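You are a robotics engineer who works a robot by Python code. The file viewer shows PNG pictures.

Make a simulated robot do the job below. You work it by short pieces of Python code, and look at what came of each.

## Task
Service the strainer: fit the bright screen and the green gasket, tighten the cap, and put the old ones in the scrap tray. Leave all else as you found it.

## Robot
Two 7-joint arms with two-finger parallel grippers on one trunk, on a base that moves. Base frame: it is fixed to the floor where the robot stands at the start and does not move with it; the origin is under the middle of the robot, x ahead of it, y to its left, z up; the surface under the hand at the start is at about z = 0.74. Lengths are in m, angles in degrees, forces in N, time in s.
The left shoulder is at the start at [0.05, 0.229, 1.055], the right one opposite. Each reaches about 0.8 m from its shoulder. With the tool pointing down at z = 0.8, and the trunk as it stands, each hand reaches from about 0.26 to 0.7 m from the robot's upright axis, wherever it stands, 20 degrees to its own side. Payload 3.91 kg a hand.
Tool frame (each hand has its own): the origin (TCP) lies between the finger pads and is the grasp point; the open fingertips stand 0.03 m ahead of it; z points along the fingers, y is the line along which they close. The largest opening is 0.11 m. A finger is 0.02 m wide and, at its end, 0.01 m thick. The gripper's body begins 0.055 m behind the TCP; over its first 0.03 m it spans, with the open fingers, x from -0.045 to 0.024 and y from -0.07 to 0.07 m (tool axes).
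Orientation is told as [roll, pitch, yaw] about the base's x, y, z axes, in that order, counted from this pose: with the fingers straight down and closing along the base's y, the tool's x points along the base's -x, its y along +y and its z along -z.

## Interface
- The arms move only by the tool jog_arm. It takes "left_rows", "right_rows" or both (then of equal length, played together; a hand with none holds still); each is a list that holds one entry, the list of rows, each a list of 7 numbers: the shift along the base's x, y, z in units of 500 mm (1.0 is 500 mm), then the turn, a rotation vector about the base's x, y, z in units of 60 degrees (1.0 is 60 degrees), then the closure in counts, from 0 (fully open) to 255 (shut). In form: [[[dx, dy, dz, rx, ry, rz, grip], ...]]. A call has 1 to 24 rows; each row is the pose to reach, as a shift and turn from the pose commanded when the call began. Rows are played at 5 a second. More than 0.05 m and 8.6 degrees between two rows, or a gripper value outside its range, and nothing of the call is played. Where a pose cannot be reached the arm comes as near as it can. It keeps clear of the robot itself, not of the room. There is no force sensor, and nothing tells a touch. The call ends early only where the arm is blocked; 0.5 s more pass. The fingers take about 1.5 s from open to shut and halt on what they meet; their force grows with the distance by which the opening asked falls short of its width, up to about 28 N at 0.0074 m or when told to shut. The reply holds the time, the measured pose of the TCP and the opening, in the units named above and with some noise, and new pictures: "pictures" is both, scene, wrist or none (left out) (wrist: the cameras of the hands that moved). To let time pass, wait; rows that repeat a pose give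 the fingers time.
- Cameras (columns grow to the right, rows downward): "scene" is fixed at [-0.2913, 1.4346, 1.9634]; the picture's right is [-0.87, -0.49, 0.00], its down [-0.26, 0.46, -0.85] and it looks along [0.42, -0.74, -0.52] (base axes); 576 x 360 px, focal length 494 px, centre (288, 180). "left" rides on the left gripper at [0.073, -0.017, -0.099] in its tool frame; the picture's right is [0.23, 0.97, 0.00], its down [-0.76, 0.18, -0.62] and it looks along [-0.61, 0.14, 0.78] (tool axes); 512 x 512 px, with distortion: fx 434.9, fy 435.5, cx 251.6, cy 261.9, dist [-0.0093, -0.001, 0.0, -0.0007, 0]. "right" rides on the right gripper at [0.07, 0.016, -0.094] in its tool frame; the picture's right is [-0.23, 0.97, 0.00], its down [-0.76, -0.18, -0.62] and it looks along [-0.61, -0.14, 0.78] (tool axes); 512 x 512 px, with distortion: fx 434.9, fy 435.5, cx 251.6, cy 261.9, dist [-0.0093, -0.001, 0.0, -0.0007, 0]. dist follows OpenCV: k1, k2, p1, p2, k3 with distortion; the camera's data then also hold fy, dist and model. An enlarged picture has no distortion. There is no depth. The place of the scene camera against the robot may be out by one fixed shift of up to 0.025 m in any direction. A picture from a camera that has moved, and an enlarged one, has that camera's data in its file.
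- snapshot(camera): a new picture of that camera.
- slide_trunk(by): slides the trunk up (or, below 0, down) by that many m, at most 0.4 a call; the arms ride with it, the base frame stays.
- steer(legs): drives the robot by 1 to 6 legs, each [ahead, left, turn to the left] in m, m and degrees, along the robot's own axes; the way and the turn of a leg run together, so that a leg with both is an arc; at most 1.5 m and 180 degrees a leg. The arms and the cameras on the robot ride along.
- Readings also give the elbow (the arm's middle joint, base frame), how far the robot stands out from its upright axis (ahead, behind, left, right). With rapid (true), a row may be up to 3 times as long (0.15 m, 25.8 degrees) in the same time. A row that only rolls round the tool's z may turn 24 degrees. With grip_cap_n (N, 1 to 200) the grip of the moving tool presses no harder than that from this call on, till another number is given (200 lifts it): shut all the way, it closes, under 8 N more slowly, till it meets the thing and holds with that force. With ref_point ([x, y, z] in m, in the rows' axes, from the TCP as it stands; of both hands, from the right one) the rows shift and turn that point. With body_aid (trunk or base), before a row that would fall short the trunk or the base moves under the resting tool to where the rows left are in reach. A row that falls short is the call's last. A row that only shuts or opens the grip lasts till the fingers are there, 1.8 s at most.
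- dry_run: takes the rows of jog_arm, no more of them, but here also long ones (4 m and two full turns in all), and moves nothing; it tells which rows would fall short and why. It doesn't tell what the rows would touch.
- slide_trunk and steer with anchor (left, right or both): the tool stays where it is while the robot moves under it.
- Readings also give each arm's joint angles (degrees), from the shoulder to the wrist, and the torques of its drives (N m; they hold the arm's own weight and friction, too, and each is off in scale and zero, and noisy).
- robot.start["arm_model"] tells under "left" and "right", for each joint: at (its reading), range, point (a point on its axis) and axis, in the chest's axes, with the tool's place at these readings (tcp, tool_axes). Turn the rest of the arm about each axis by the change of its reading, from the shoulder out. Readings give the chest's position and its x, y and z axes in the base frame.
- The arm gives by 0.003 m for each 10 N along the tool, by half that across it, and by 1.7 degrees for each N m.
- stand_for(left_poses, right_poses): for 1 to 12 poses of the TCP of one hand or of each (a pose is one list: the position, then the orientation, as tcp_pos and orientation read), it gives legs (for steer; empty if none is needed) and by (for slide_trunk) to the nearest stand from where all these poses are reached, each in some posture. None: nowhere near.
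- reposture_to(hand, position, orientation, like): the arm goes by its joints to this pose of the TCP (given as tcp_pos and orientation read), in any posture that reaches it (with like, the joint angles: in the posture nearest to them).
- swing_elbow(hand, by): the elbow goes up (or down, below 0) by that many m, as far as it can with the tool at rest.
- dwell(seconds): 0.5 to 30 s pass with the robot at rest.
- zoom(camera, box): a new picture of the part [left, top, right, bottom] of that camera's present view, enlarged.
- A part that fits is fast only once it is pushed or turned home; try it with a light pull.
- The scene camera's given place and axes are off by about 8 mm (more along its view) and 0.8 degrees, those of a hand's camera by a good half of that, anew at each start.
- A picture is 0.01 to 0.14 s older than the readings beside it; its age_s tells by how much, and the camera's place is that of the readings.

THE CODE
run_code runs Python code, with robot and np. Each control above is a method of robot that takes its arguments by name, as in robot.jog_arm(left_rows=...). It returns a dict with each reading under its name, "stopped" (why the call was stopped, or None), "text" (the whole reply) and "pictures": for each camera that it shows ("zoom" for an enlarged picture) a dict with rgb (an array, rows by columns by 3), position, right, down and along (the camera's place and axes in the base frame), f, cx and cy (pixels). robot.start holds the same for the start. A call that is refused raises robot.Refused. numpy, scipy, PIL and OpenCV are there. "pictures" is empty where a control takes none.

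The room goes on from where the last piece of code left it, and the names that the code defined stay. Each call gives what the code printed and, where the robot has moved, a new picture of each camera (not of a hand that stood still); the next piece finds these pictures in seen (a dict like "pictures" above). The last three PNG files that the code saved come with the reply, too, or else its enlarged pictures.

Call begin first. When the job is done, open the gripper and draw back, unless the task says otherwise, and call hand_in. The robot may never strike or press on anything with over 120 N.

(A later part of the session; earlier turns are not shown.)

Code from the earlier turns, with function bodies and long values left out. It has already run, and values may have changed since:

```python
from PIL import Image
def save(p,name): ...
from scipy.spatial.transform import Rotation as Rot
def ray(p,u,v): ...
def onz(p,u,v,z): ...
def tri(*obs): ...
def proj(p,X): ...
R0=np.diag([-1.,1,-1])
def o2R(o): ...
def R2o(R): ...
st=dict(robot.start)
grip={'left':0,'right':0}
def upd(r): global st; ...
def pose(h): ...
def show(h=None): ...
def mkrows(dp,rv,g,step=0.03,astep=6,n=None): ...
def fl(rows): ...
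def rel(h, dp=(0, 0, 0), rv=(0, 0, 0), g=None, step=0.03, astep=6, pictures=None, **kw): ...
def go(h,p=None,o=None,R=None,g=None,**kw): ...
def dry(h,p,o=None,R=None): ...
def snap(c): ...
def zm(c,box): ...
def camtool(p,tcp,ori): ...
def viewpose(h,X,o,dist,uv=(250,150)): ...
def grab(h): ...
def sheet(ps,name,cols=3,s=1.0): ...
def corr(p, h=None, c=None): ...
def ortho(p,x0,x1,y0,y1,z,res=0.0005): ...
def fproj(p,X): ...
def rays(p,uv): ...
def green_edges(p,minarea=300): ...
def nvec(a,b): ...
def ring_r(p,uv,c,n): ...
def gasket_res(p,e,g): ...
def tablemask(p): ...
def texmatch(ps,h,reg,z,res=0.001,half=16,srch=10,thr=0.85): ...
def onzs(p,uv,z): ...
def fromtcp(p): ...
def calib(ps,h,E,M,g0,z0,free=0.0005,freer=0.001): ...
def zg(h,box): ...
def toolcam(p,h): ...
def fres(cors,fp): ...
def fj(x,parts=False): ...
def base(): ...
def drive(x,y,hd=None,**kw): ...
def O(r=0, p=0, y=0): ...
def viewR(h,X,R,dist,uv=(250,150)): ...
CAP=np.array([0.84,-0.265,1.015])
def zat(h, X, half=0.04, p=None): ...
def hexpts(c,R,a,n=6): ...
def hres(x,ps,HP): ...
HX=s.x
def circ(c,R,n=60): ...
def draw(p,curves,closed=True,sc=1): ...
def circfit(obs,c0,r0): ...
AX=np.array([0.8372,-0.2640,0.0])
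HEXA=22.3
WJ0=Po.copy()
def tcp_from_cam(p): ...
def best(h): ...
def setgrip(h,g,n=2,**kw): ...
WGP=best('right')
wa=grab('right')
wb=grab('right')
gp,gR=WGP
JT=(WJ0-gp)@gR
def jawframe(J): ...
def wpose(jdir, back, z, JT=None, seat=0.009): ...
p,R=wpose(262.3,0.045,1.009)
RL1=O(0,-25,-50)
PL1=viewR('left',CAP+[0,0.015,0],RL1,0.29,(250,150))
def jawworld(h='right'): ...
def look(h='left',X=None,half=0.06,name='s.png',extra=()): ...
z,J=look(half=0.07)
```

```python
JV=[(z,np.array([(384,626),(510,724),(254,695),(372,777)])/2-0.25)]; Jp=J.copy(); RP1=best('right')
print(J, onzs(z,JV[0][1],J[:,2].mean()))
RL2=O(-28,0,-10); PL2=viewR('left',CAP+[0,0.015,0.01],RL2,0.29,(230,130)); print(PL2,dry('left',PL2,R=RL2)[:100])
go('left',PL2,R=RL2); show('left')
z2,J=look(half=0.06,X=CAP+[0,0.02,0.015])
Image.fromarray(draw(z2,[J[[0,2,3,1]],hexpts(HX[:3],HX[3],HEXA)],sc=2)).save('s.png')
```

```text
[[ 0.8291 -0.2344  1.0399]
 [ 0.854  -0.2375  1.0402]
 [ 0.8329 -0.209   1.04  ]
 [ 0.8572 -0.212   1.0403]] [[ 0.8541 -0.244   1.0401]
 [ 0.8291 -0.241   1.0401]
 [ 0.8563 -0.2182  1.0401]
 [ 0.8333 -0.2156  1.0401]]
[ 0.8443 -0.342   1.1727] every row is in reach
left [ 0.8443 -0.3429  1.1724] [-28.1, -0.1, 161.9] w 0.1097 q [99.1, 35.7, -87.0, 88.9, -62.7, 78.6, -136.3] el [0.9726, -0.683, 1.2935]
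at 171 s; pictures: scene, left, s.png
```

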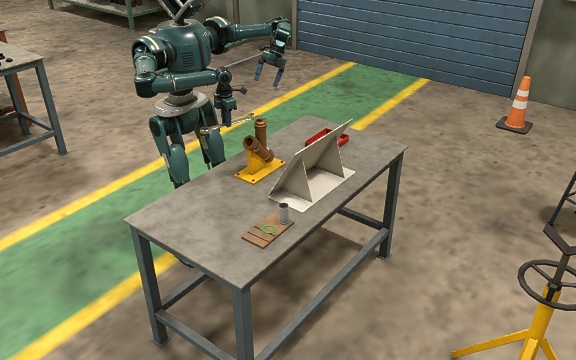

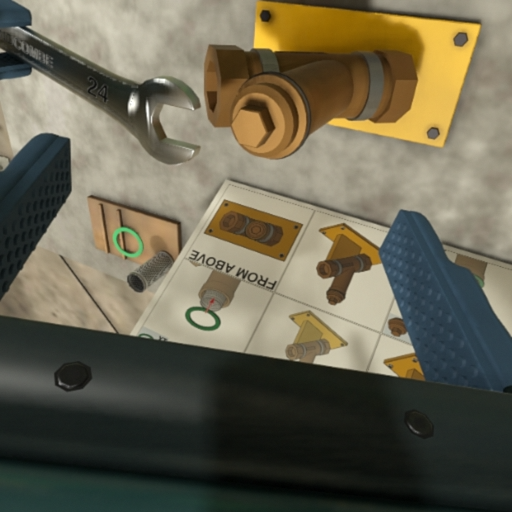

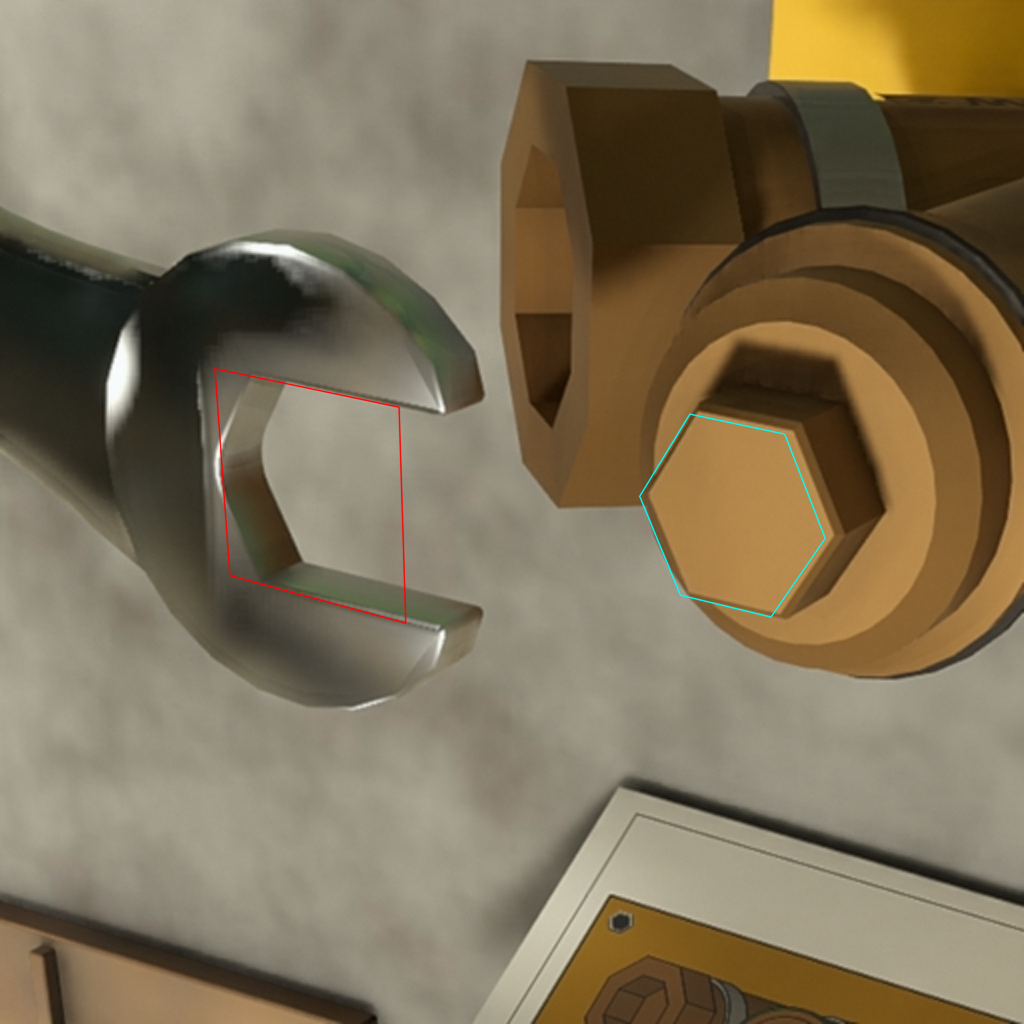

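```python
JV.append((z2,np.array([(442,414),(443,631),(250,378),(267,584)])/2-0.25))
Jm=np.array([tri((JV[0][0],*a),(JV[1][0],*b))[0] for a,b in zip(JV[0][1],JV[1][1])]); print(Jm,[tri((JV[0][0],*a),(JV[1][0],*b))[1] for a,b in zip(JV[0][1],JV[1][1])])
Jm=Jm[[1,0,3,2]]; print(Jm-J)
m,d=jawframe(Jm); print(m,np.degrees(np.arctan2(d[1],d[0]))%360,d)
print('throat',onz(z2,217/2,470/2,Jm[:,2].mean())-m)
H2=onzs(z2,np.array([(697,415),(789,435),(829,537),(777,613),(688,593),(648,495)])/2-0.25,HX[2]); print(H2.mean(0))
print(RP1[0],best('right')[0])
```

```text
[[ 0.8531 -0.2423  1.0387]
 [ 0.8282 -0.2394  1.0389]
 [ 0.856  -0.2167  1.0394]
 [ 0.8317 -0.2131  1.0382]] [[0.0001, 0.0001], [0.0004, 0.0004], [0.0005, 0.0005], [0.0001, 0.0001]]
[[-0.0009 -0.0052 -0.0007]
 [-0.0009 -0.005  -0.0013]
 [-0.0012 -0.0044 -0.0016]
 [-0.0013 -0.005  -0.0007]]
[ 0.8438 -0.2149  1.0388] 263.02486402679904 [-0.1214 -0.9926  0.    ]
throat [0.0013 0.0063 0.    ]
[ 0.8373 -0.2649  1.0123]
[ 0.8957 -0.0912  1.0603] [ 0.8957 -0.091   1.0601]
at 171 s; pictures: none, as the robot has not moved
```

```python
gp,gR=best('right'); Jm[:,2]=Jm[:,2].mean(); JT=(Jm-gp)@gR; print(JT)
def gob(h,p,R,**kw):
    p0,Rc=best(h)
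    return rel(h,np.array(p)-p0,np.degrees(Rot.from_matrix(R@Rc.T).as_rotvec()),**kw)
p,R=wpose(262.3,0.04,1.0095); gob('right',p,R,step=0.015)
p,R=wpose(262.3,0.026,1.0095); gob('right',p,R,step=0.005)
z,J=look(half=0.045,X=CAP+[0,0.012,-0.005]); print(J)
Image.fromarray(draw(z,[J[[0,2,3,1]],hexpts(HX[:3],HX[3],HEXA)],sc=2)).save('s.png')
```

```text
[[ 0.163   0.002   0.0216]
 [ 0.1556 -0.022   0.0216]
 [ 0.1376  0.0093  0.0215]
 [ 0.1311 -0.0143  0.0215]]
[[ 0.8253 -0.2544  1.0092]
 [ 0.8502 -0.2578  1.0092]
 [ 0.8293 -0.2282  1.0093]
 [ 0.8535 -0.2322  1.0093]]
at 173 s; pictures: scene, right, s.png
```

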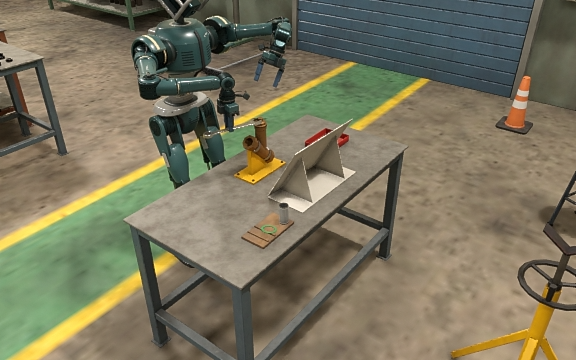

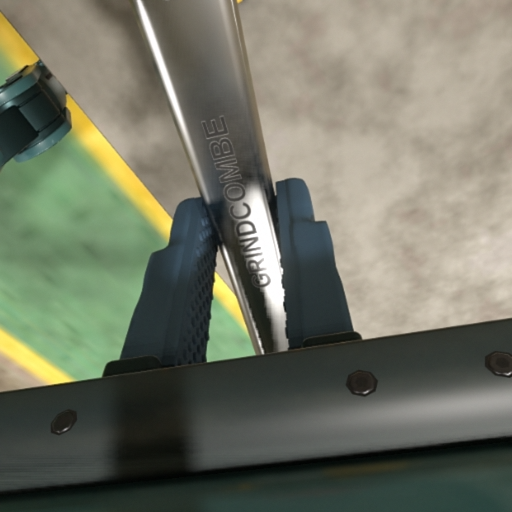

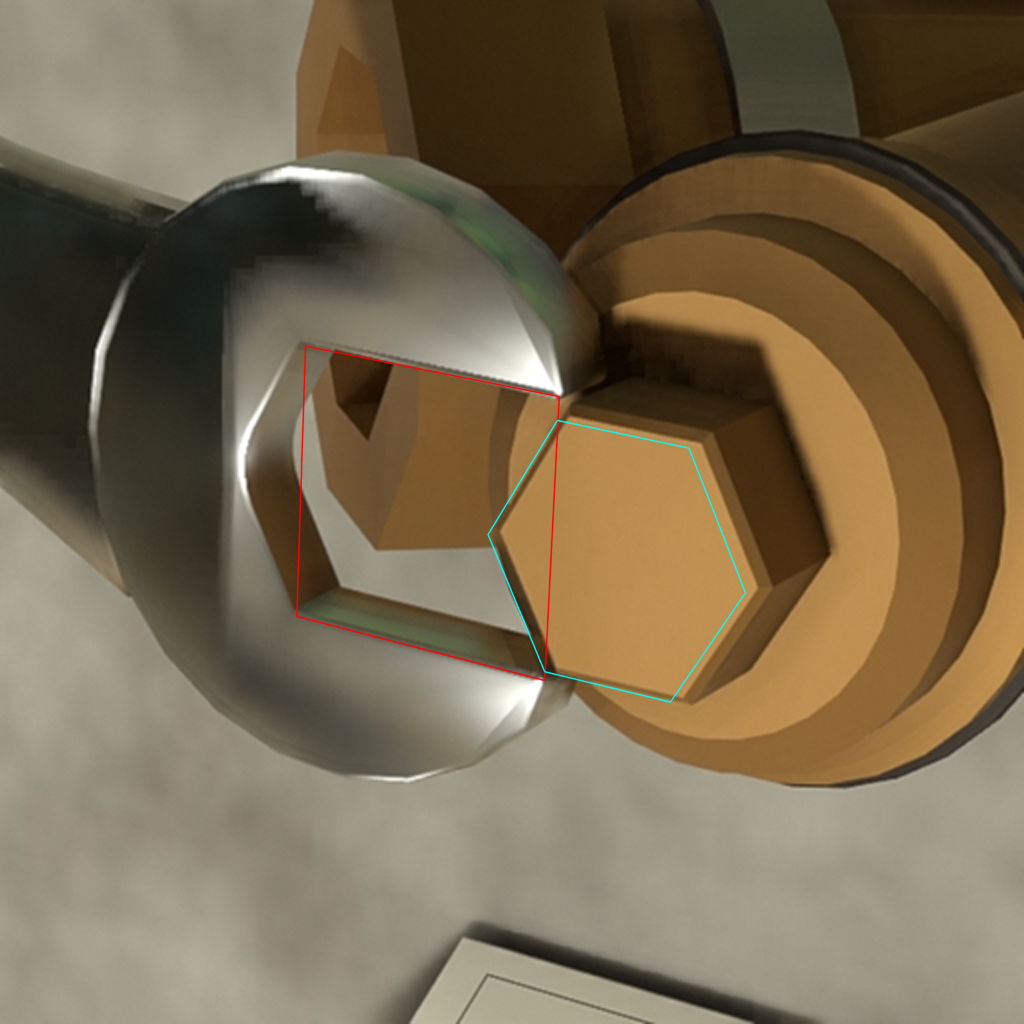

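```python
def uvec(a): return np.array([np.cos(np.radians(a)),np.sin(np.radians(a)),0])
rel('right',uvec(262.3)*0.012,step=0.003); print(best('right')[0],st['right_joint torques'])
za,J=look(half=0.045,X=CAP+[0,0.012,-0.005])
ia=draw(za,[J[[0,2,3,1]]])
rel('right',uvec(262.3)*0.014,step=0.003); print(best('right')[0],st['right_joint torques'])
z,J=look(half=0.045,X=CAP+[0,0.012,-0.005]); print(J)
sheet([ia,draw(z,[J[[0,2,3,1]]])],'s.png',cols=2)
```

```text
[ 0.8943 -0.1181  1.0322] [16.57, -0.49, 8.04, 0.11, 0.15, -0.35, 0.05]
[ 0.8939 -0.1239  1.032 ] [17.05, -4.98, 10.24, 1.48, 1.32, -2.41, 0.14]
[[ 0.8235 -0.2704  1.0073]
 [ 0.8483 -0.2739  1.0073]
 [ 0.8275 -0.2443  1.0078]
 [ 0.8517 -0.2484  1.0078]]
at 176 s; pictures: scene, right, s.png
```

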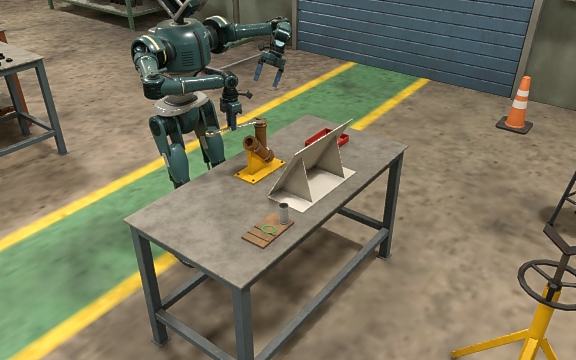

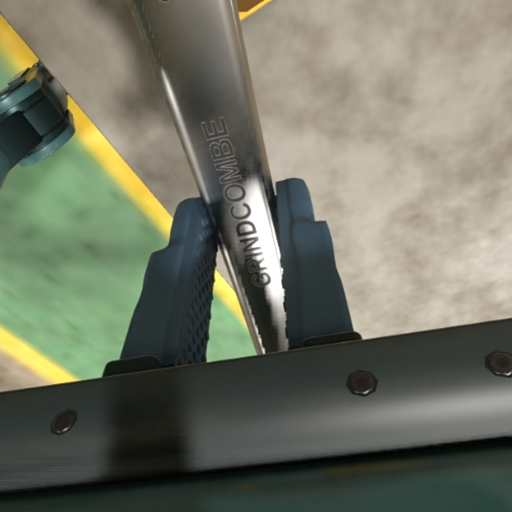

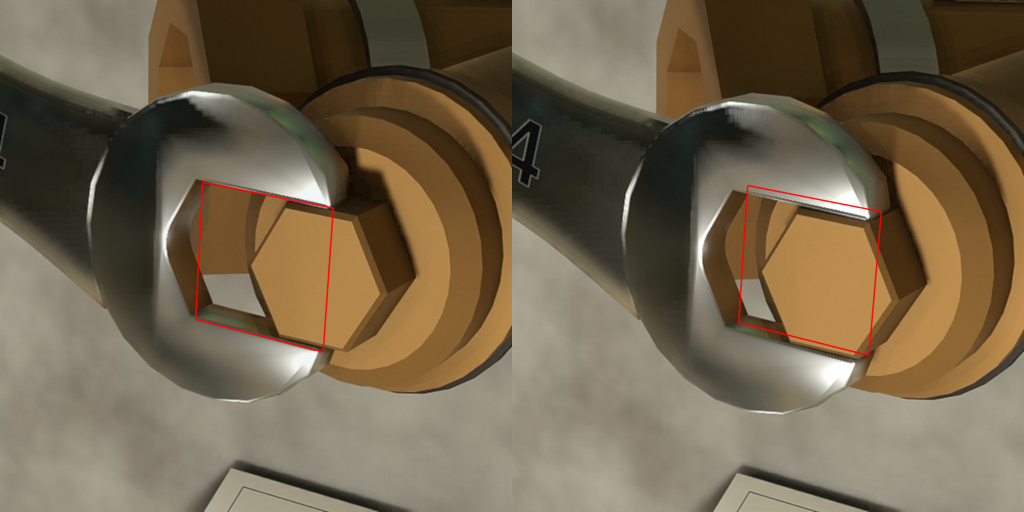

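```python
show('right')
rel('right',-uvec(262.3)*0.006,step=0.003); print(best('right')[0],st['right_joint torques']); show('right')
za,J=look(half=0.045,X=CAP+[0,0.012,-0.005])
RL3=O(0,-45,-50); PL3=viewR('left',CAP+[0,0.015,0],RL3,0.29,(250,150)); print(PL3,dry('left',PL3,R=RL3)[:100])
go('left',PL3,R=RL3)
zb,J=look(half=0.045,X=CAP+[0,0.012,-0.005]); print(J)
sheet([draw(za,[J[[0,2,3,1]]],sc=1.5),draw(zb,[J[[0,2,3,1]]],sc=1.5)],'s.png',cols=2)
```

```text
right [ 0.8931 -0.1238  1.0311] [0.2, -1.1, 65.0] w 0.0243 q [84.8, 36.3, -89.0, 98.0, -94.9, 89.6, -11.6] el [1.0857, 0.0974, 1.2293]
[ 0.8923 -0.1299  1.0337] [16.27, 1.45, 6.53, -0.14, -0.19, 0.65, 0.05]
right [ 0.8925 -0.1293  1.0336] [0.2, 0.4, 65.3] w 0.0243 q [84.6, 36.5, -88.5, 98.5, -94.7, 88.4, -11.8] el [1.0869, 0.0985, 1.2286]
[ 0.9242 -0.3707  1.1032] every row is in reach
[[ 0.8217 -0.2764  1.0136]
 [ 0.8466 -0.2797  1.0134]
 [ 0.8256 -0.2502  1.0135]
 [ 0.8498 -0.2542  1.0133]]
at 179 s; pictures: scene, right, left, s.png
```

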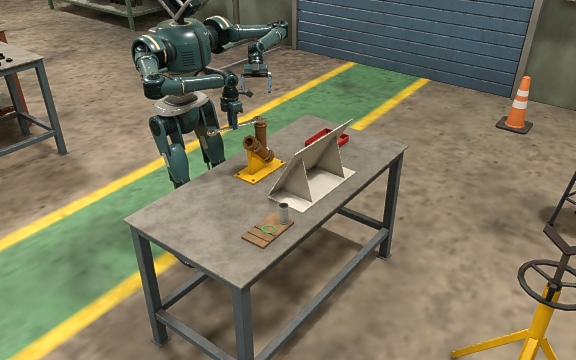

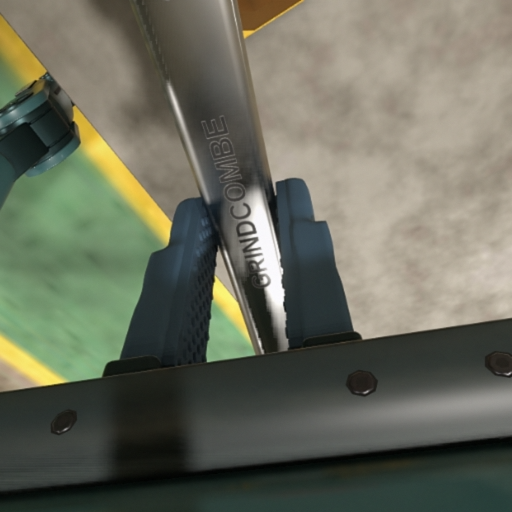

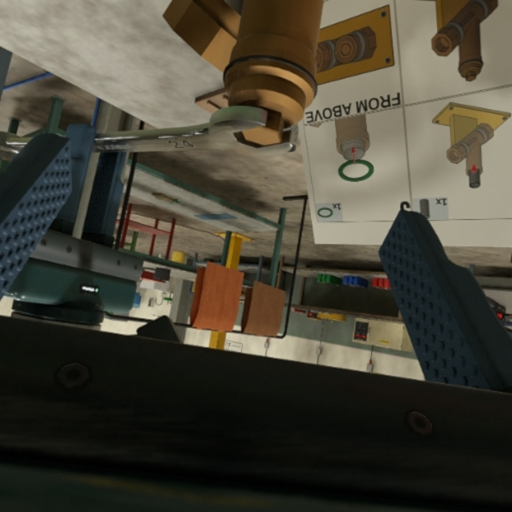

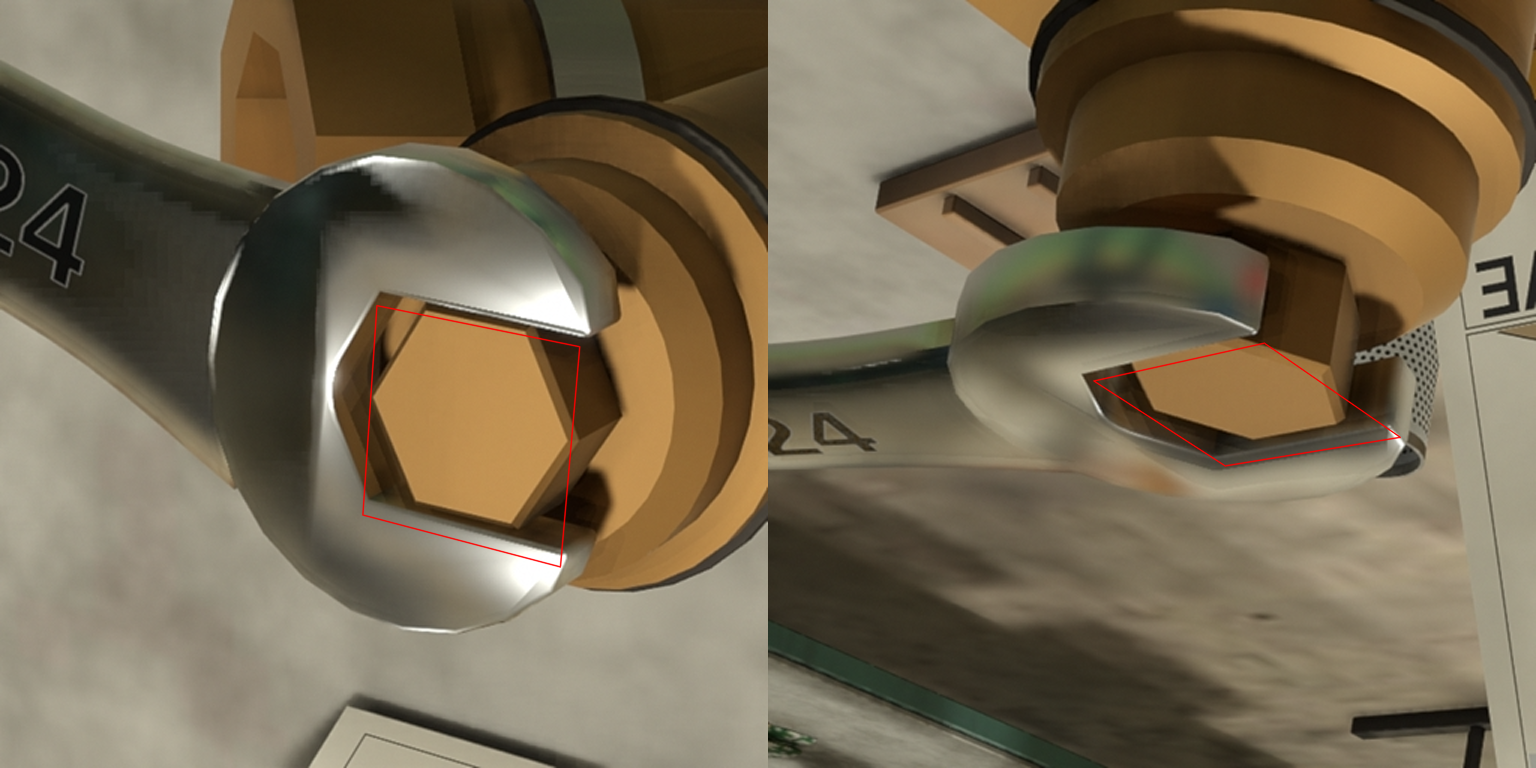

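```python
rel('right',uvec(262.3)*0.003+[0,0,-0.0045],step=0.002); print(best('right')[0],st['right_joint torques']); show('right')
zb,J=look(half=0.045,X=CAP+[0,0.012,-0.005]); print(J)
Image.fromarray(draw(zb,[J[[0,2,3,1]]],sc=1.5)).save('s.png')
```

```text
[ 0.8921 -0.1301  1.0292] [14.11, -0.61, 5.9, 0.67, 0.55, 0.21, 0.08]
right [ 0.8917 -0.1298  1.0296] [0.3, 0.5, 65.2] w 0.0243 q [84.1, 36.7, -88.7, 98.6, -95.2, 87.9, -11.6] el [1.0862, 0.0994, 1.2266]
[[ 0.8218 -0.2774  1.0091]
 [ 0.8466 -0.2808  1.0089]
 [ 0.8257 -0.2512  1.009 ]
 [ 0.8499 -0.2552  1.0087]]
at 180 s; pictures: scene, right, s.png
```

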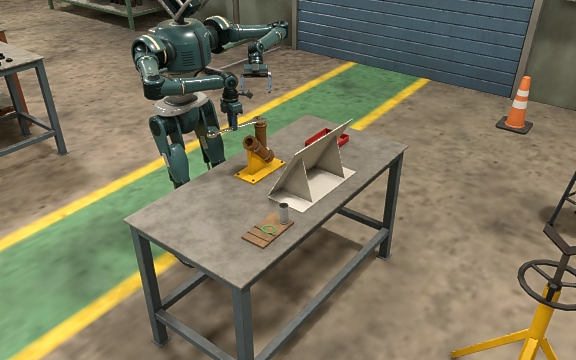

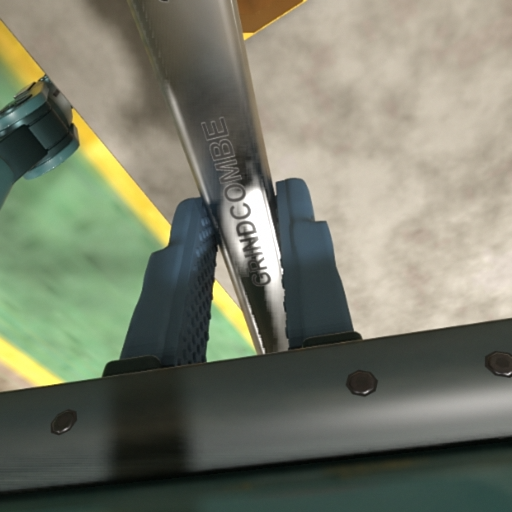

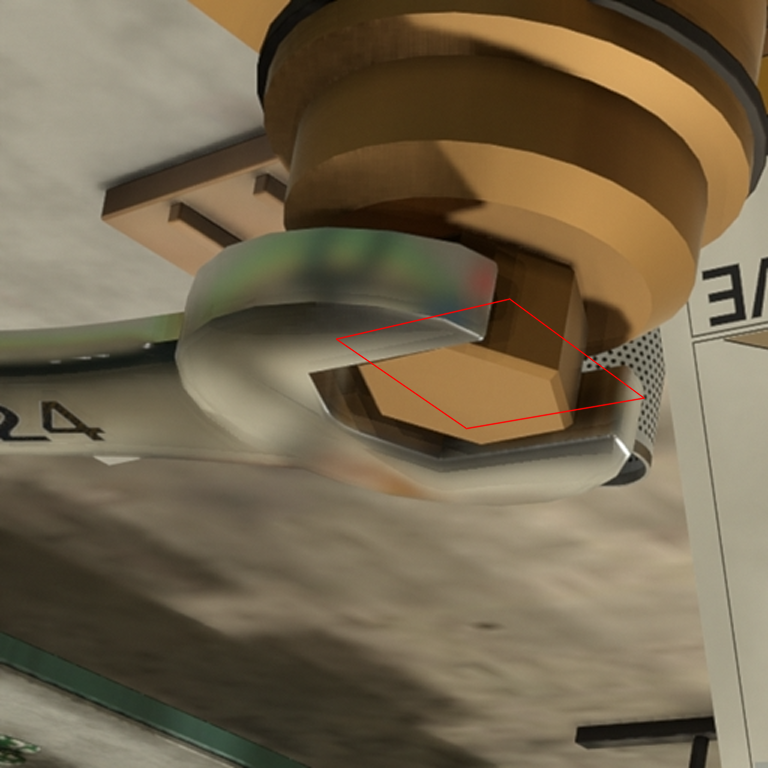

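```python
AM=robot.start['arm_model']
def fk(h,q=None):
    m=AM[h]; q=np.array(st[h+'_joint angles'] if q is None else q); dq=np.radians(q-np.array(m['at']))
    R=np.eye(3); t=np.zeros(3); pts=[];axs=[]
    for i in range(7):
        p=np.array(m['point'][i]);a=np.array(m['axis'][i]); a=a/np.linalg.norm(a)
        pts.append(R@p+t); axs.append(R@a)
        Ri=Rot.from_rotvec(a*dq[i]).as_matrix(); t=t+R@(p-Ri@p); R=R@Ri
    C=np.array(st['chest axes']).T; c=np.array(st['chest position'])
    return np.array(pts)@C.T+c,np.array(axs)@C.T,C@(R@np.array(m['tcp'])+t)+c
def hforce(h,ext=0.025):
    # horizontal force that the hand exerts at its tips, from the wrist drives
    P,A,T=fk(h); X=T+pose(h)[1][:,2]*ext; tau=np.array(st[h+'_joint torques'])
    Jm=np.array([np.cross(A[i],X-P[i])[:2] for i in (4,5)])
    return np.linalg.solve(Jm,tau[4:6]), tau[6]*A[6][2]
P,A,T=fk('right'); print(P,A,T)
for i in range(3):
    upd(robot.dwell(seconds=0.5)); f,m=hforce('right'); print(st['right_joint torques'],f,m,'along',f@uvec(246)[:2],'ccw',f@uvec(156)[:2])
```

```text
[[ 1.311  -0.1682  1.2541]
 [ 1.3204 -0.1045  1.2541]
 [ 1.255  -0.0387  1.2464]
 [ 1.0885  0.1006  1.2276]
 [ 1.0156  0.0352  1.2234]
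 [ 0.8944 -0.1288  1.218 ]
 [ 0.8939 -0.1292  1.163 ]] [[ 0.1451  0.9894 -0.0001]
 [ 0.102  -0.0151 -0.9947]
 [-0.7023  0.707  -0.0827]
 [-0.086   0.0312  0.9958]
 [-0.5937 -0.8043 -0.0261]
 [ 0.8046 -0.5938 -0.0031]
 [-0.0087 -0.0066 -0.9999]] [ 0.8927 -0.1301  1.028 ]
[14.84, -0.78, 6.22, 0.95, 0.53, 0.14, 0.01] [ 2.3708 -0.9401] -0.009999611412642575 along -0.10546236025382091 ccw -2.5482374567383834
[15.15, -0.75, 6.34, 0.69, 0.4, 0.1, -0.07] [ 1.7735 -0.7308] 0.06999829209849426 along -0.05378508854259455 ccw -1.9174287099467884
[15.43, -0.83, 6.32, 0.71, 0.35, 0.1, -0.13] [ 1.5874 -0.5899] 0.12999667695219186 along -0.10677617792392186 ccw -1.6900789250658028
at 182 s; pictures: scene
```

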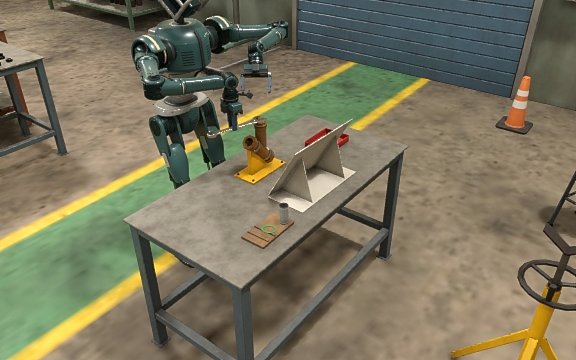

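```python
CMD={}
def sync(h): CMD[h]=best(h)
def play(h,poses,g=None,**kw):
    # absolute poses against my own record of the commanded pose
    if g is not None: grip[h]=g
    for k in range(0,len(poses),24):
        ch=poses[k:k+24]; p0,R0_=CMD[h]
        rows=[[*((p-p0)/0.5),*(np.degrees(Rot.from_matrix(R@R0_.T).as_rotvec())/60),grip[h]] for p,R in ch]
        r=upd(robot.jog_arm(**{h+'_rows':fl(rows)},**kw))
        CMD[h]=(np.array(ch[-1][0]),ch[-1][1])
        if r.get('stopped') or 'short' in r['text']:
            print(r['text'][:300]); sync(h); break
    return r
def arc(h,deg,c=None,step=2.0,dz=0,dp=(0,0,0),**kw):
    c=AX if c is None else c; p0,Rc=CMD[h]; n=max(1,int(np.ceil(abs(deg)/step)),int(np.ceil(abs(dz)/0.003))); ps=[]
    for i in range(1,n+1):
        Rz=Rot.from_euler('z',deg*i/n,degrees=True).as_matrix()
        ps.append((c+Rz@(p0-c)+(np.array(dp)+[0,0,dz])*i/n,Rz@Rc))
    return play(h,ps,**kw)
def lin(h,dp,rv=(0,0,0),step=0.02,astep=6,**kw):
    p0,Rc=CMD[h]; dp=np.array(dp,float); rv=np.array(rv,float); n=max(1,int(np.ceil(max(np.linalg.norm(dp)/step,np.linalg.norm(rv)/astep))))
    return play(h,[(p0+dp*i/n,Rot.from_rotvec(np.radians(rv)*i/n).as_matrix()@Rc) for i in range(1,n+1)],**kw)
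def to(h,p,R=None,**kw):
    p0,Rc=CMD[h]; R=Rc if R is None else R
    return lin(h,np.array(p)-p0,np.degrees(Rot.from_matrix(R@Rc.T).as_rotvec()),**kw)
def wstat(h='right'):
    p,R=best(h); d=p-AX; az=np.degrees(np.arctan2(d[1],d[0])); f,m=hforce(h); dc=CMD[h][0]-AX
    print('az %.1f (cmd %.1f) r %.4f (cmd %.4f) z %.4f (cmd %.4f) ori %s (cmd yaw %.1f) | inward %.1f ccw %.1f N m7 %.2f w %.4f'%(az,np.degrees(np.arctan2(dc[1],dc[0])),np.hypot(*d[:2]),np.hypot(*dc[:2]),p[2],CMD[h][0][2],R2o(R).round(1),R2o(CMD[h][1])[2],-f@uvec(az)[:2],f@uvec(az+90)[:2],m,st[h+'_width']),st[h+'_joint torques'][:4])
    return f@uvec(az+90)[:2]
sync('right'); wstat()
arc('right',1.0); wstat()
zb,J=look(half=0.045,X=CAP+[0,0.012,-0.005]); print(J)
Image.fromarray(draw(zb,[J[[0,2,3,1]]],sc=1.5)).save('s.png')
```

```text
az 67.6 (cmd 67.6) r 0.1455 (cmd 0.1455) z 1.0276 (cmd 1.0276) ori [ 0.   0.4 64.9] (cmd yaw 64.9) | inward -0.1 ccw -1.7 N m7 0.13 w 0.0243 [15.43, -0.83, 6.32, 0.71]
az 68.3 (cmd 68.6) r 0.1453 (cmd 0.1455) z 1.0285 (cmd 1.0276) ori [ 0.   0.  65.9] (cmd yaw 65.9) | inward 0.4 ccw -1.5 N m7 0.21 w 0.0243 [15.91, 0.02, 6.92, 0.99]
[[ 0.8226 -0.277   1.007 ]
 [ 0.8475 -0.2801  1.007 ]
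 [ 0.8263 -0.2508  1.007 ]
 [ 0.8505 -0.2545  1.007 ]]
at 183 s; pictures: scene, s.png
```

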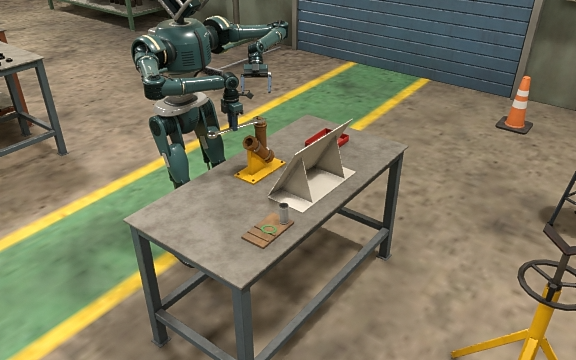

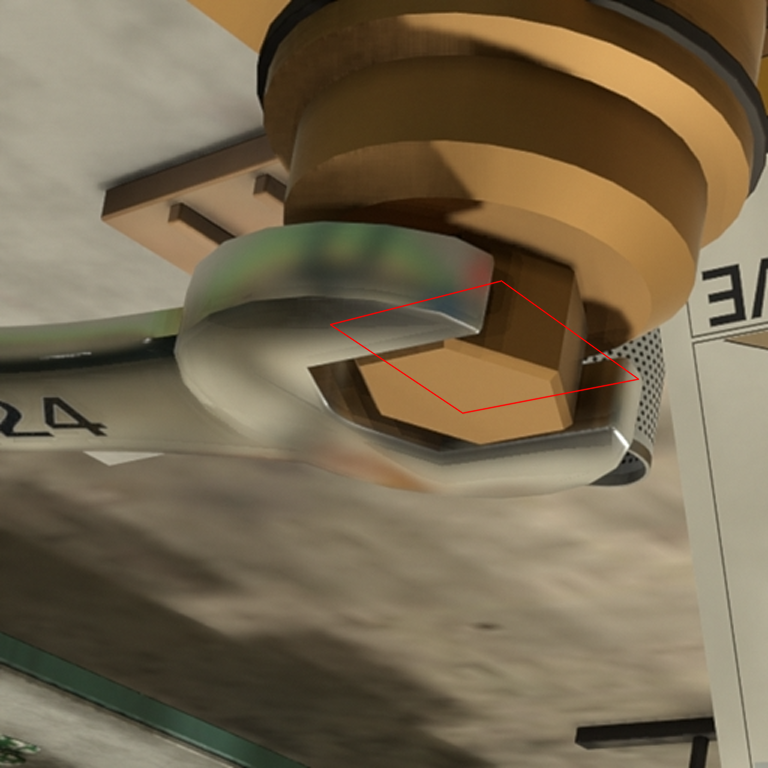

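```python
lin('right',uvec(158)*0.001); wstat()
za,J=look(half=0.045,X=CAP+[0,0.012,-0.005]); ia=draw(za,[J[[0,2,3,1]]],sc=1.5)
lin('right',[0,0,-0.003],step=0.001); wstat()
zb,J=look(half=0.045,X=CAP+[0,0.012,-0.005]); print(J)
sheet([ia,draw(zb,[J[[0,2,3,1]]],sc=1.5)],'s.png',cols=2)
```

```text
az 68.4 (cmd 69.0) r 0.1443 (cmd 0.1456) z 1.0276 (cmd 1.0276) ori [-0.1  0.1 66.2] (cmd yaw 65.9) | inward 0.7 ccw -0.7 N m7 0.01 w 0.0243 [16.29, -0.57, 7.26, 0.71]
az 68.8 (cmd 69.0) r 0.1454 (cmd 0.1456) z 1.0257 (cmd 1.0246) ori [-0.1  0.1 66.2] (cmd yaw 65.9) | inward 0.4 ccw -0.1 N m7 0.06 w 0.0243 [16.29, 0.26, 7.1, 0.56]
[[ 0.8224 -0.2769  1.0044]
 [ 0.8473 -0.2798  1.0044]
 [ 0.8259 -0.2506  1.0044]
 [ 0.8502 -0.2542  1.0044]]
at 185 s; pictures: scene, s.png
```

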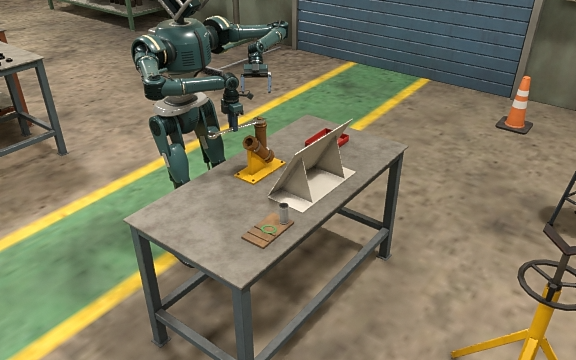

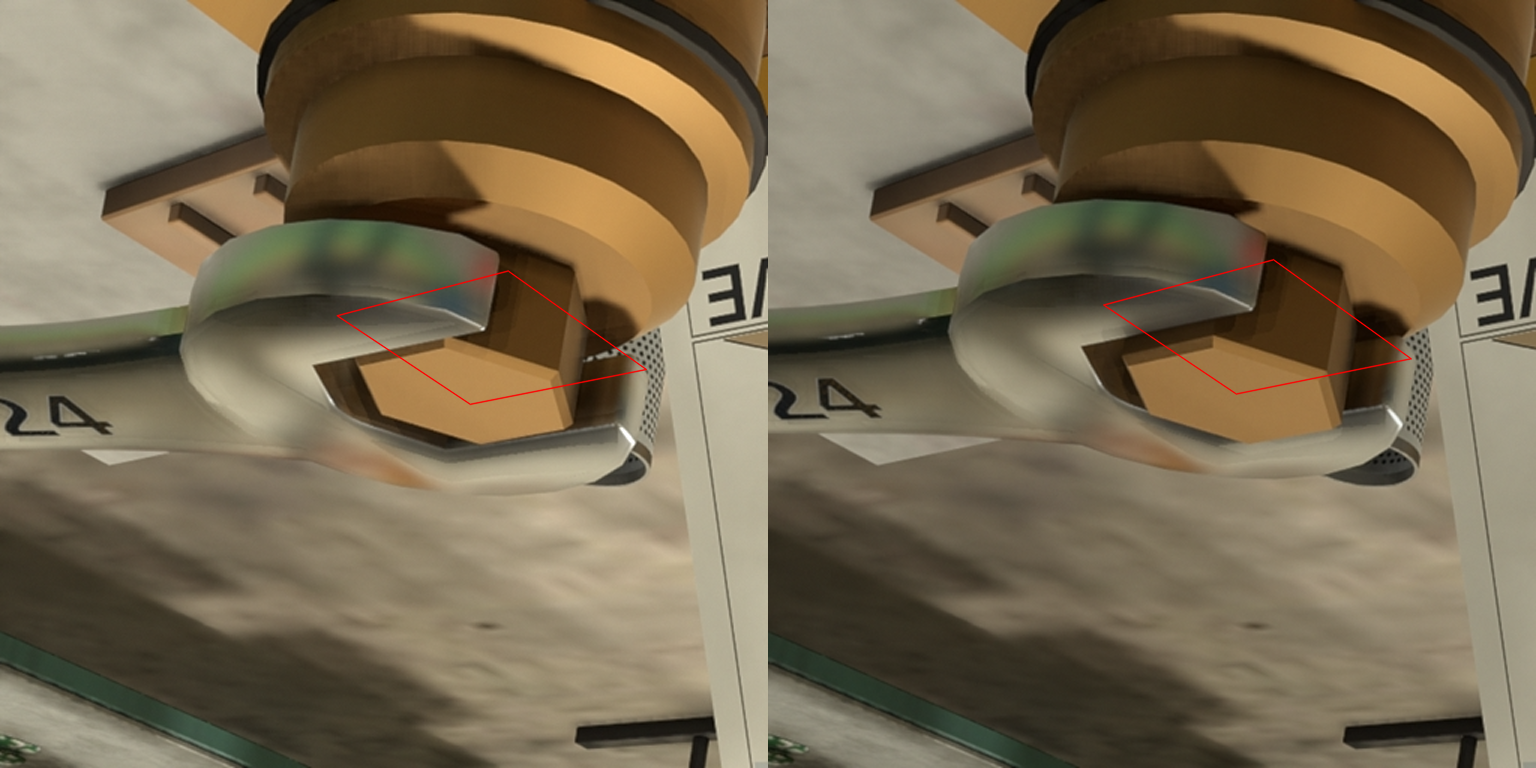

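```python
lin('right',uvec(263)*0.002+[0,0,-0.002],step=0.001); wstat()
za,J=look(half=0.045,X=CAP+[0,0.012,-0.005]); ims=[za]
for i in range(4):
    arc('right',2.0,step=1); f=wstat()
    if abs(f)>25: break
zb,J=look(half=0.045,X=CAP+[0,0.012,-0.005])
sheet([za,zb],'s.png',cols=2,s=1.5)
```

```text
az 68.0 (cmd 68.8) r 0.1425 (cmd 0.1436) z 1.0237 (cmd 1.0226) ori [-0.1  0.1 66.2] (cmd yaw 65.9) | inward 0.7 ccw -0.1 N m7 0.02 w 0.0243 [16.24, -0.15, 7.22, 0.5]
az 70.0 (cmd 70.8) r 0.1431 (cmd 0.1436) z 1.0234 (cmd 1.0226) ori [-0.2  0.  67.9] (cmd yaw 67.9) | inward 0.2 ccw 3.0 N m7 0.16 w 0.0243 [17.64, -0.64, 6.97, -0.18]
az 71.8 (cmd 72.8) r 0.1425 (cmd 0.1436) z 1.0238 (cmd 1.0226) ori [-0.2  0.1 69.8] (cmd yaw 69.9) | inward -0.4 ccw 4.0 N m7 0.30 w 0.0243 [17.58, 0.27, 7.68, -0.08]
az 73.6 (cmd 74.8) r 0.1422 (cmd 0.1436) z 1.0234 (cmd 1.0226) ori [-0.2  0.  71.9] (cmd yaw 71.9) | inward -0.0 ccw 4.5 N m7 0.20 w 0.0243 [18.5, -0.24, 7.44, -0.56]
az 76.1 (cmd 76.8) r 0.1423 (cmd 0.1436) z 1.0233 (cmd 1.0226) ori [-0.2  0.1 74.2] (cmd yaw 73.9) | inward 0.5 ccw 4.8 N m7 0.09 w 0.0243 [18.62, -0.01, 7.88, -0.51]
at 189 s; pictures: scene, right, s.png
```

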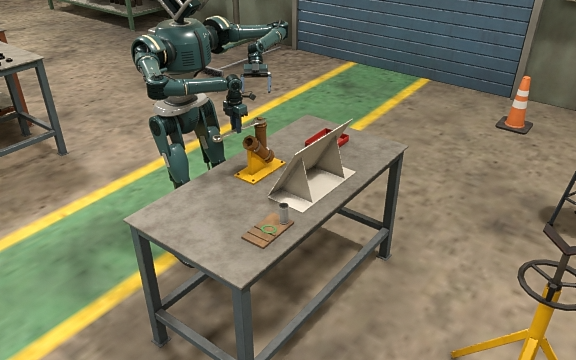

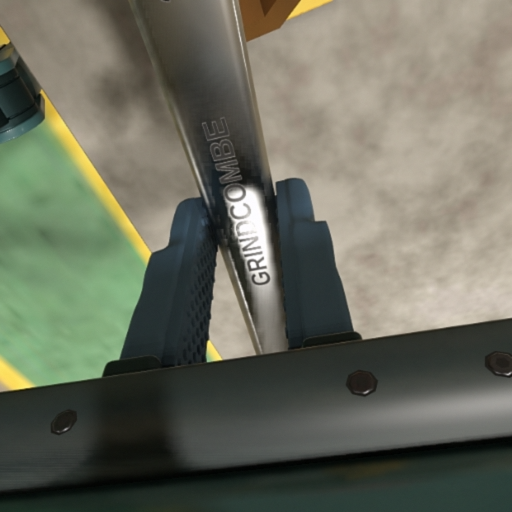

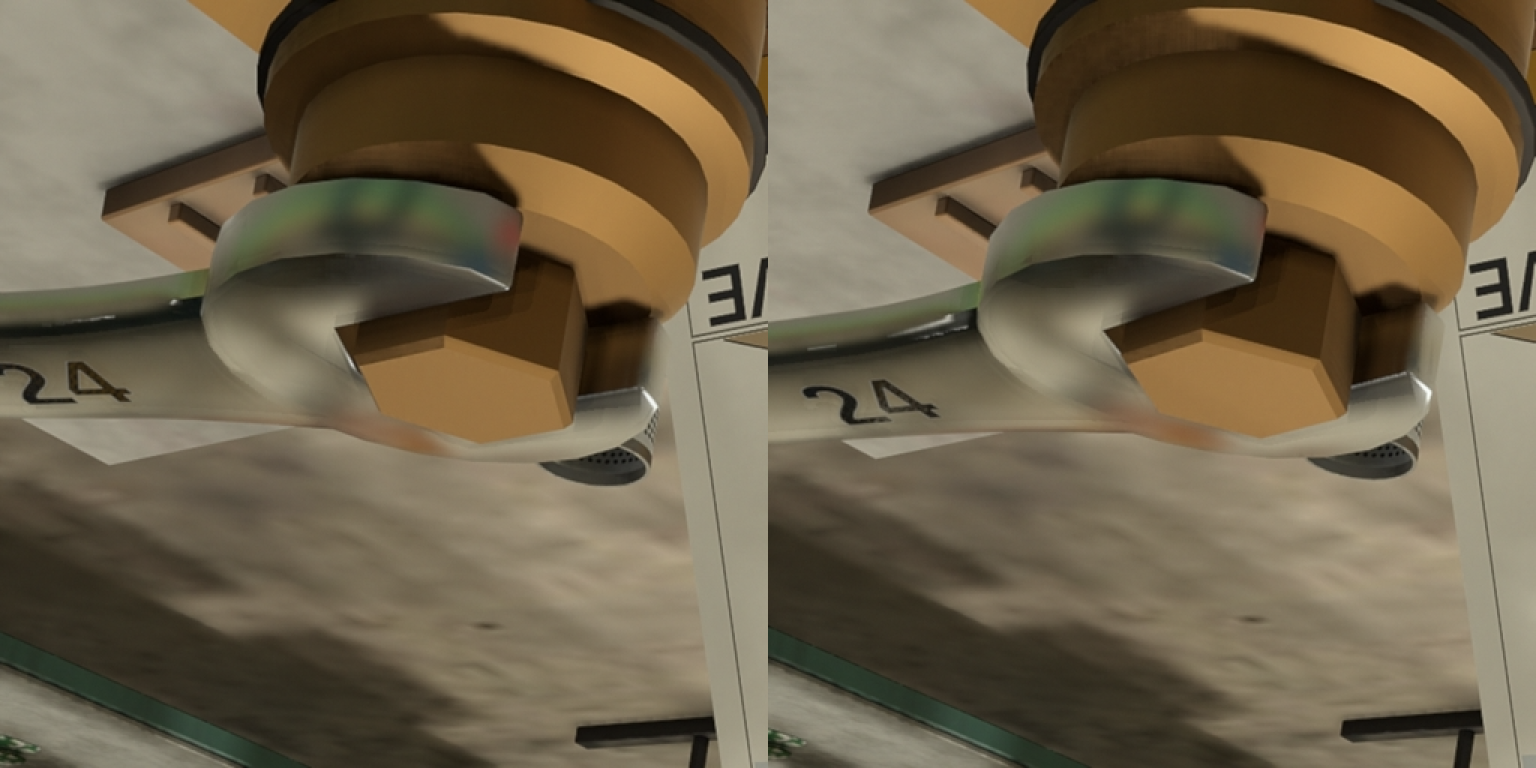

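```python
ims=[]
for i in range(10):
    arc('right',5.0,step=1.7); f=wstat()
    if i%3==0: ims.append(zat('left',CAP+[0,0.005,-0.005],0.045))
    if abs(f)>25: break
sheet(ims,'s.png',cols=2); show('right')
```

```text
az 80.6 (cmd 81.8) r 0.1429 (cmd 0.1436) z 1.0231 (cmd 1.0226) ori [-0.2 -0.  79. ] (cmd yaw 78.9) | inward 1.1 ccw 4.6 N m7 0.05 w 0.0243 [19.11, -0.68, 7.8, -0.22]
az 86.0 (cmd 86.8) r 0.1422 (cmd 0.1436) z 1.0229 (cmd 1.0226) ori [-0.1 -0.  84.5] (cmd yaw 83.9) | inward 1.1 ccw 3.8 N m7 -0.00 w 0.0243 [19.64, -0.79, 8.14, 0.08]
az 91.6 (cmd 91.8) r 0.1418 (cmd 0.1436) z 1.0231 (cmd 1.0226) ori [-0.2 -0.1 89.6] (cmd yaw 88.9) | inward 0.1 ccw 3.7 N m7 -0.04 w 0.0243 [19.18, -0.71, 7.75, -0.28]
az 96.1 (cmd 96.8) r 0.1427 (cmd 0.1436) z 1.0235 (cmd 1.0226) ori [-0.1 -0.1 94.4] (cmd yaw 93.9) | inward 0.1 ccw 2.3 N m7 0.01 w 0.0243 [19.67, -0.64, 7.17, 0.24]
az 101.1 (cmd 101.8) r 0.1426 (cmd 0.1436) z 1.0243 (cmd 1.0226) ori [ 0.  -0.2 99.3] (cmd yaw 98.9) | inward 0.8 ccw 3.2 N m7 -0.13 w 0.0243 [20.26, -0.82, 7.48, -0.25]
az 106.4 (cmd 106.8) r 0.1434 (cmd 0.1436) z 1.0244 (cmd 1.0226) ori [  0.1  -0.  104.5] (cmd yaw 103.9) | inward -2.0 ccw 1.6 N m7 -0.06 w 0.0243 [20.85, 0.19, 6.52, -0.47]
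az 110.7 (cmd 111.8) r 0.1428 (cmd 0.1436) z 1.0230 (cmd 1.0226) ori [  0.1  -0.  109.1] (cmd yaw 108.9) | inward -0.8 ccw 1.5 N m7 -0.05 w 0.0243 [20.11, 0.19, 6.43, 0.41]
az 116.1 (cmd 116.8) r 0.1422 (cmd 0.1436) z 1.0232 (cmd 1.0226) ori [  0.1   0.2 114.5] (cmd yaw 113.9) | inward -3.0 ccw 2.9 N m7 -0.15 w 0.0243 [21.62, 0.25, 6.25, -0.56]
az 121.6 (cmd 121.8) r 0.1419 (cmd 0.1436) z 1.0234 (cmd 1.0226) ori [ -0.1   0.4 119.6] (cmd yaw 118.9) | inward -4.0 ccw 2.7 N m7 -0.24 w 0.0243 [22.51, 0.19, 5.87, -0.92]
az 126.3 (cmd 126.8) r 0.1416 (cmd 0.1436) z 1.0231 (cmd 1.0226) ori [  0.1   0.2 124.9] (cmd yaw 123.9) | inward -2.3 ccw 2.8 N m7 -0.21 w 0.0243 [21.65, 0.3, 5.3, -0.09]
right [ 0.7541 -0.1499  1.0233] [0.0, 0.2, 124.9] w 0.0243 q [85.3, 11.2, -89.0, 49.1, -93.4, 87.0, -95.3] el [1.0225, -0.0195, 1.2312]
at 198 s; pictures: scene, right, s.png
```

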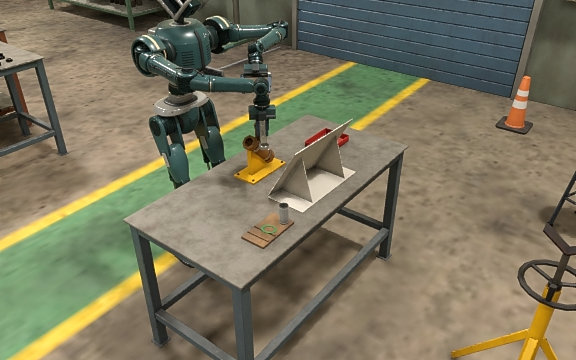

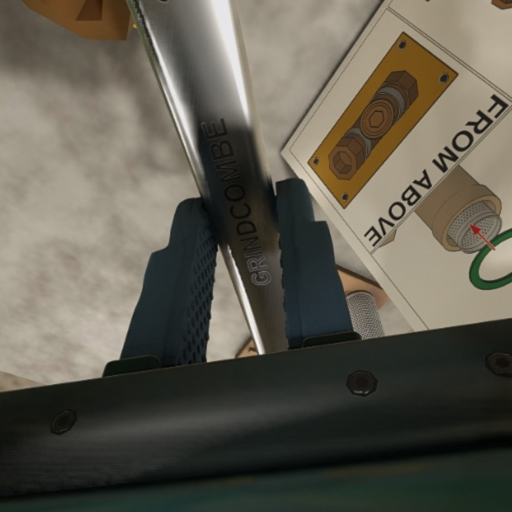

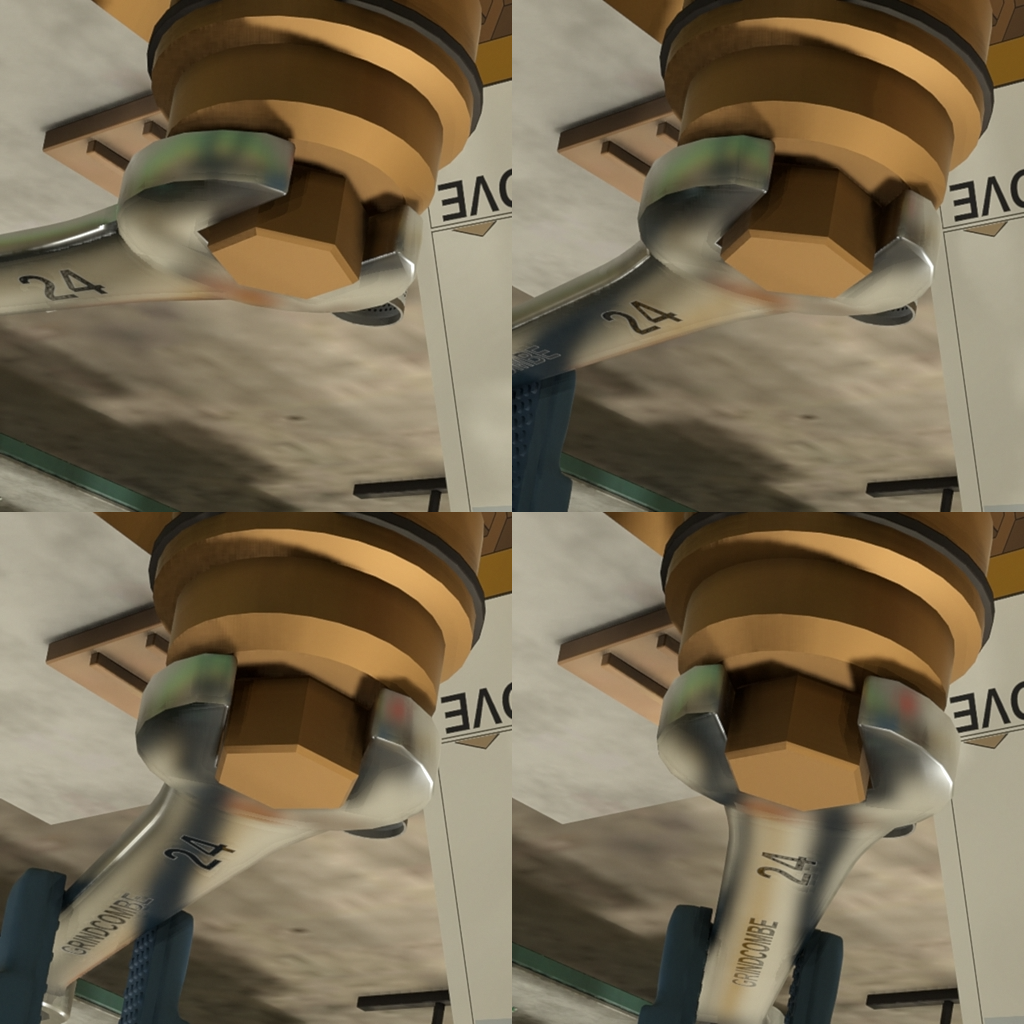

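```python
arc('right',-0.6); wstat()
lin('right',-uvec(320.5)*0.035,step=0.004); wstat()
za=zat('left',CAP+[0,0.005,-0.005],0.06)
lin('right',[0,0,0.06])
to('right',[0.84,0.0,1.09]); lin('right',[0,0,0],rv=[0,0,-(R2o(CMD['right'][1])[2]+91.4)],astep=8)
to('right',[WGP[0][0],WGP[0][1],1.0],o2R([0,0,-91.4])); show('right')
Image.fromarray(za['rgb']).save('s.png')
```

```text
az 126.2 (cmd 126.2) r 0.1426 (cmd 0.1436) z 1.0229 (cmd 1.0226) ori [  0.    0.2 124.6] (cmd yaw 123.3) | inward -0.9 ccw 2.0 N m7 -0.34 w 0.0243 [20.54, -0.29, 5.46, -0.03]
az 129.0 (cmd 129.0) r 0.1760 (cmd 0.1777) z 1.0234 (cmd 1.0226) ori [  0.1  -0.1 123.5] (cmd yaw 123.3) | inward 0.0 ccw 0.4 N m7 -0.04 w 0.0243 [22.28, -0.19, 3.74, 0.44]
right [0.7918 0.0491 1.0018] [0.2, -0.4, -90.9] w 0.0243 q [80.9, 35.5, -86.3, 56.5, -94.9, 84.6, 103.5] el [1.0858, 0.0962, 1.2214]
at 213 s; pictures: scene, right, s.png
```

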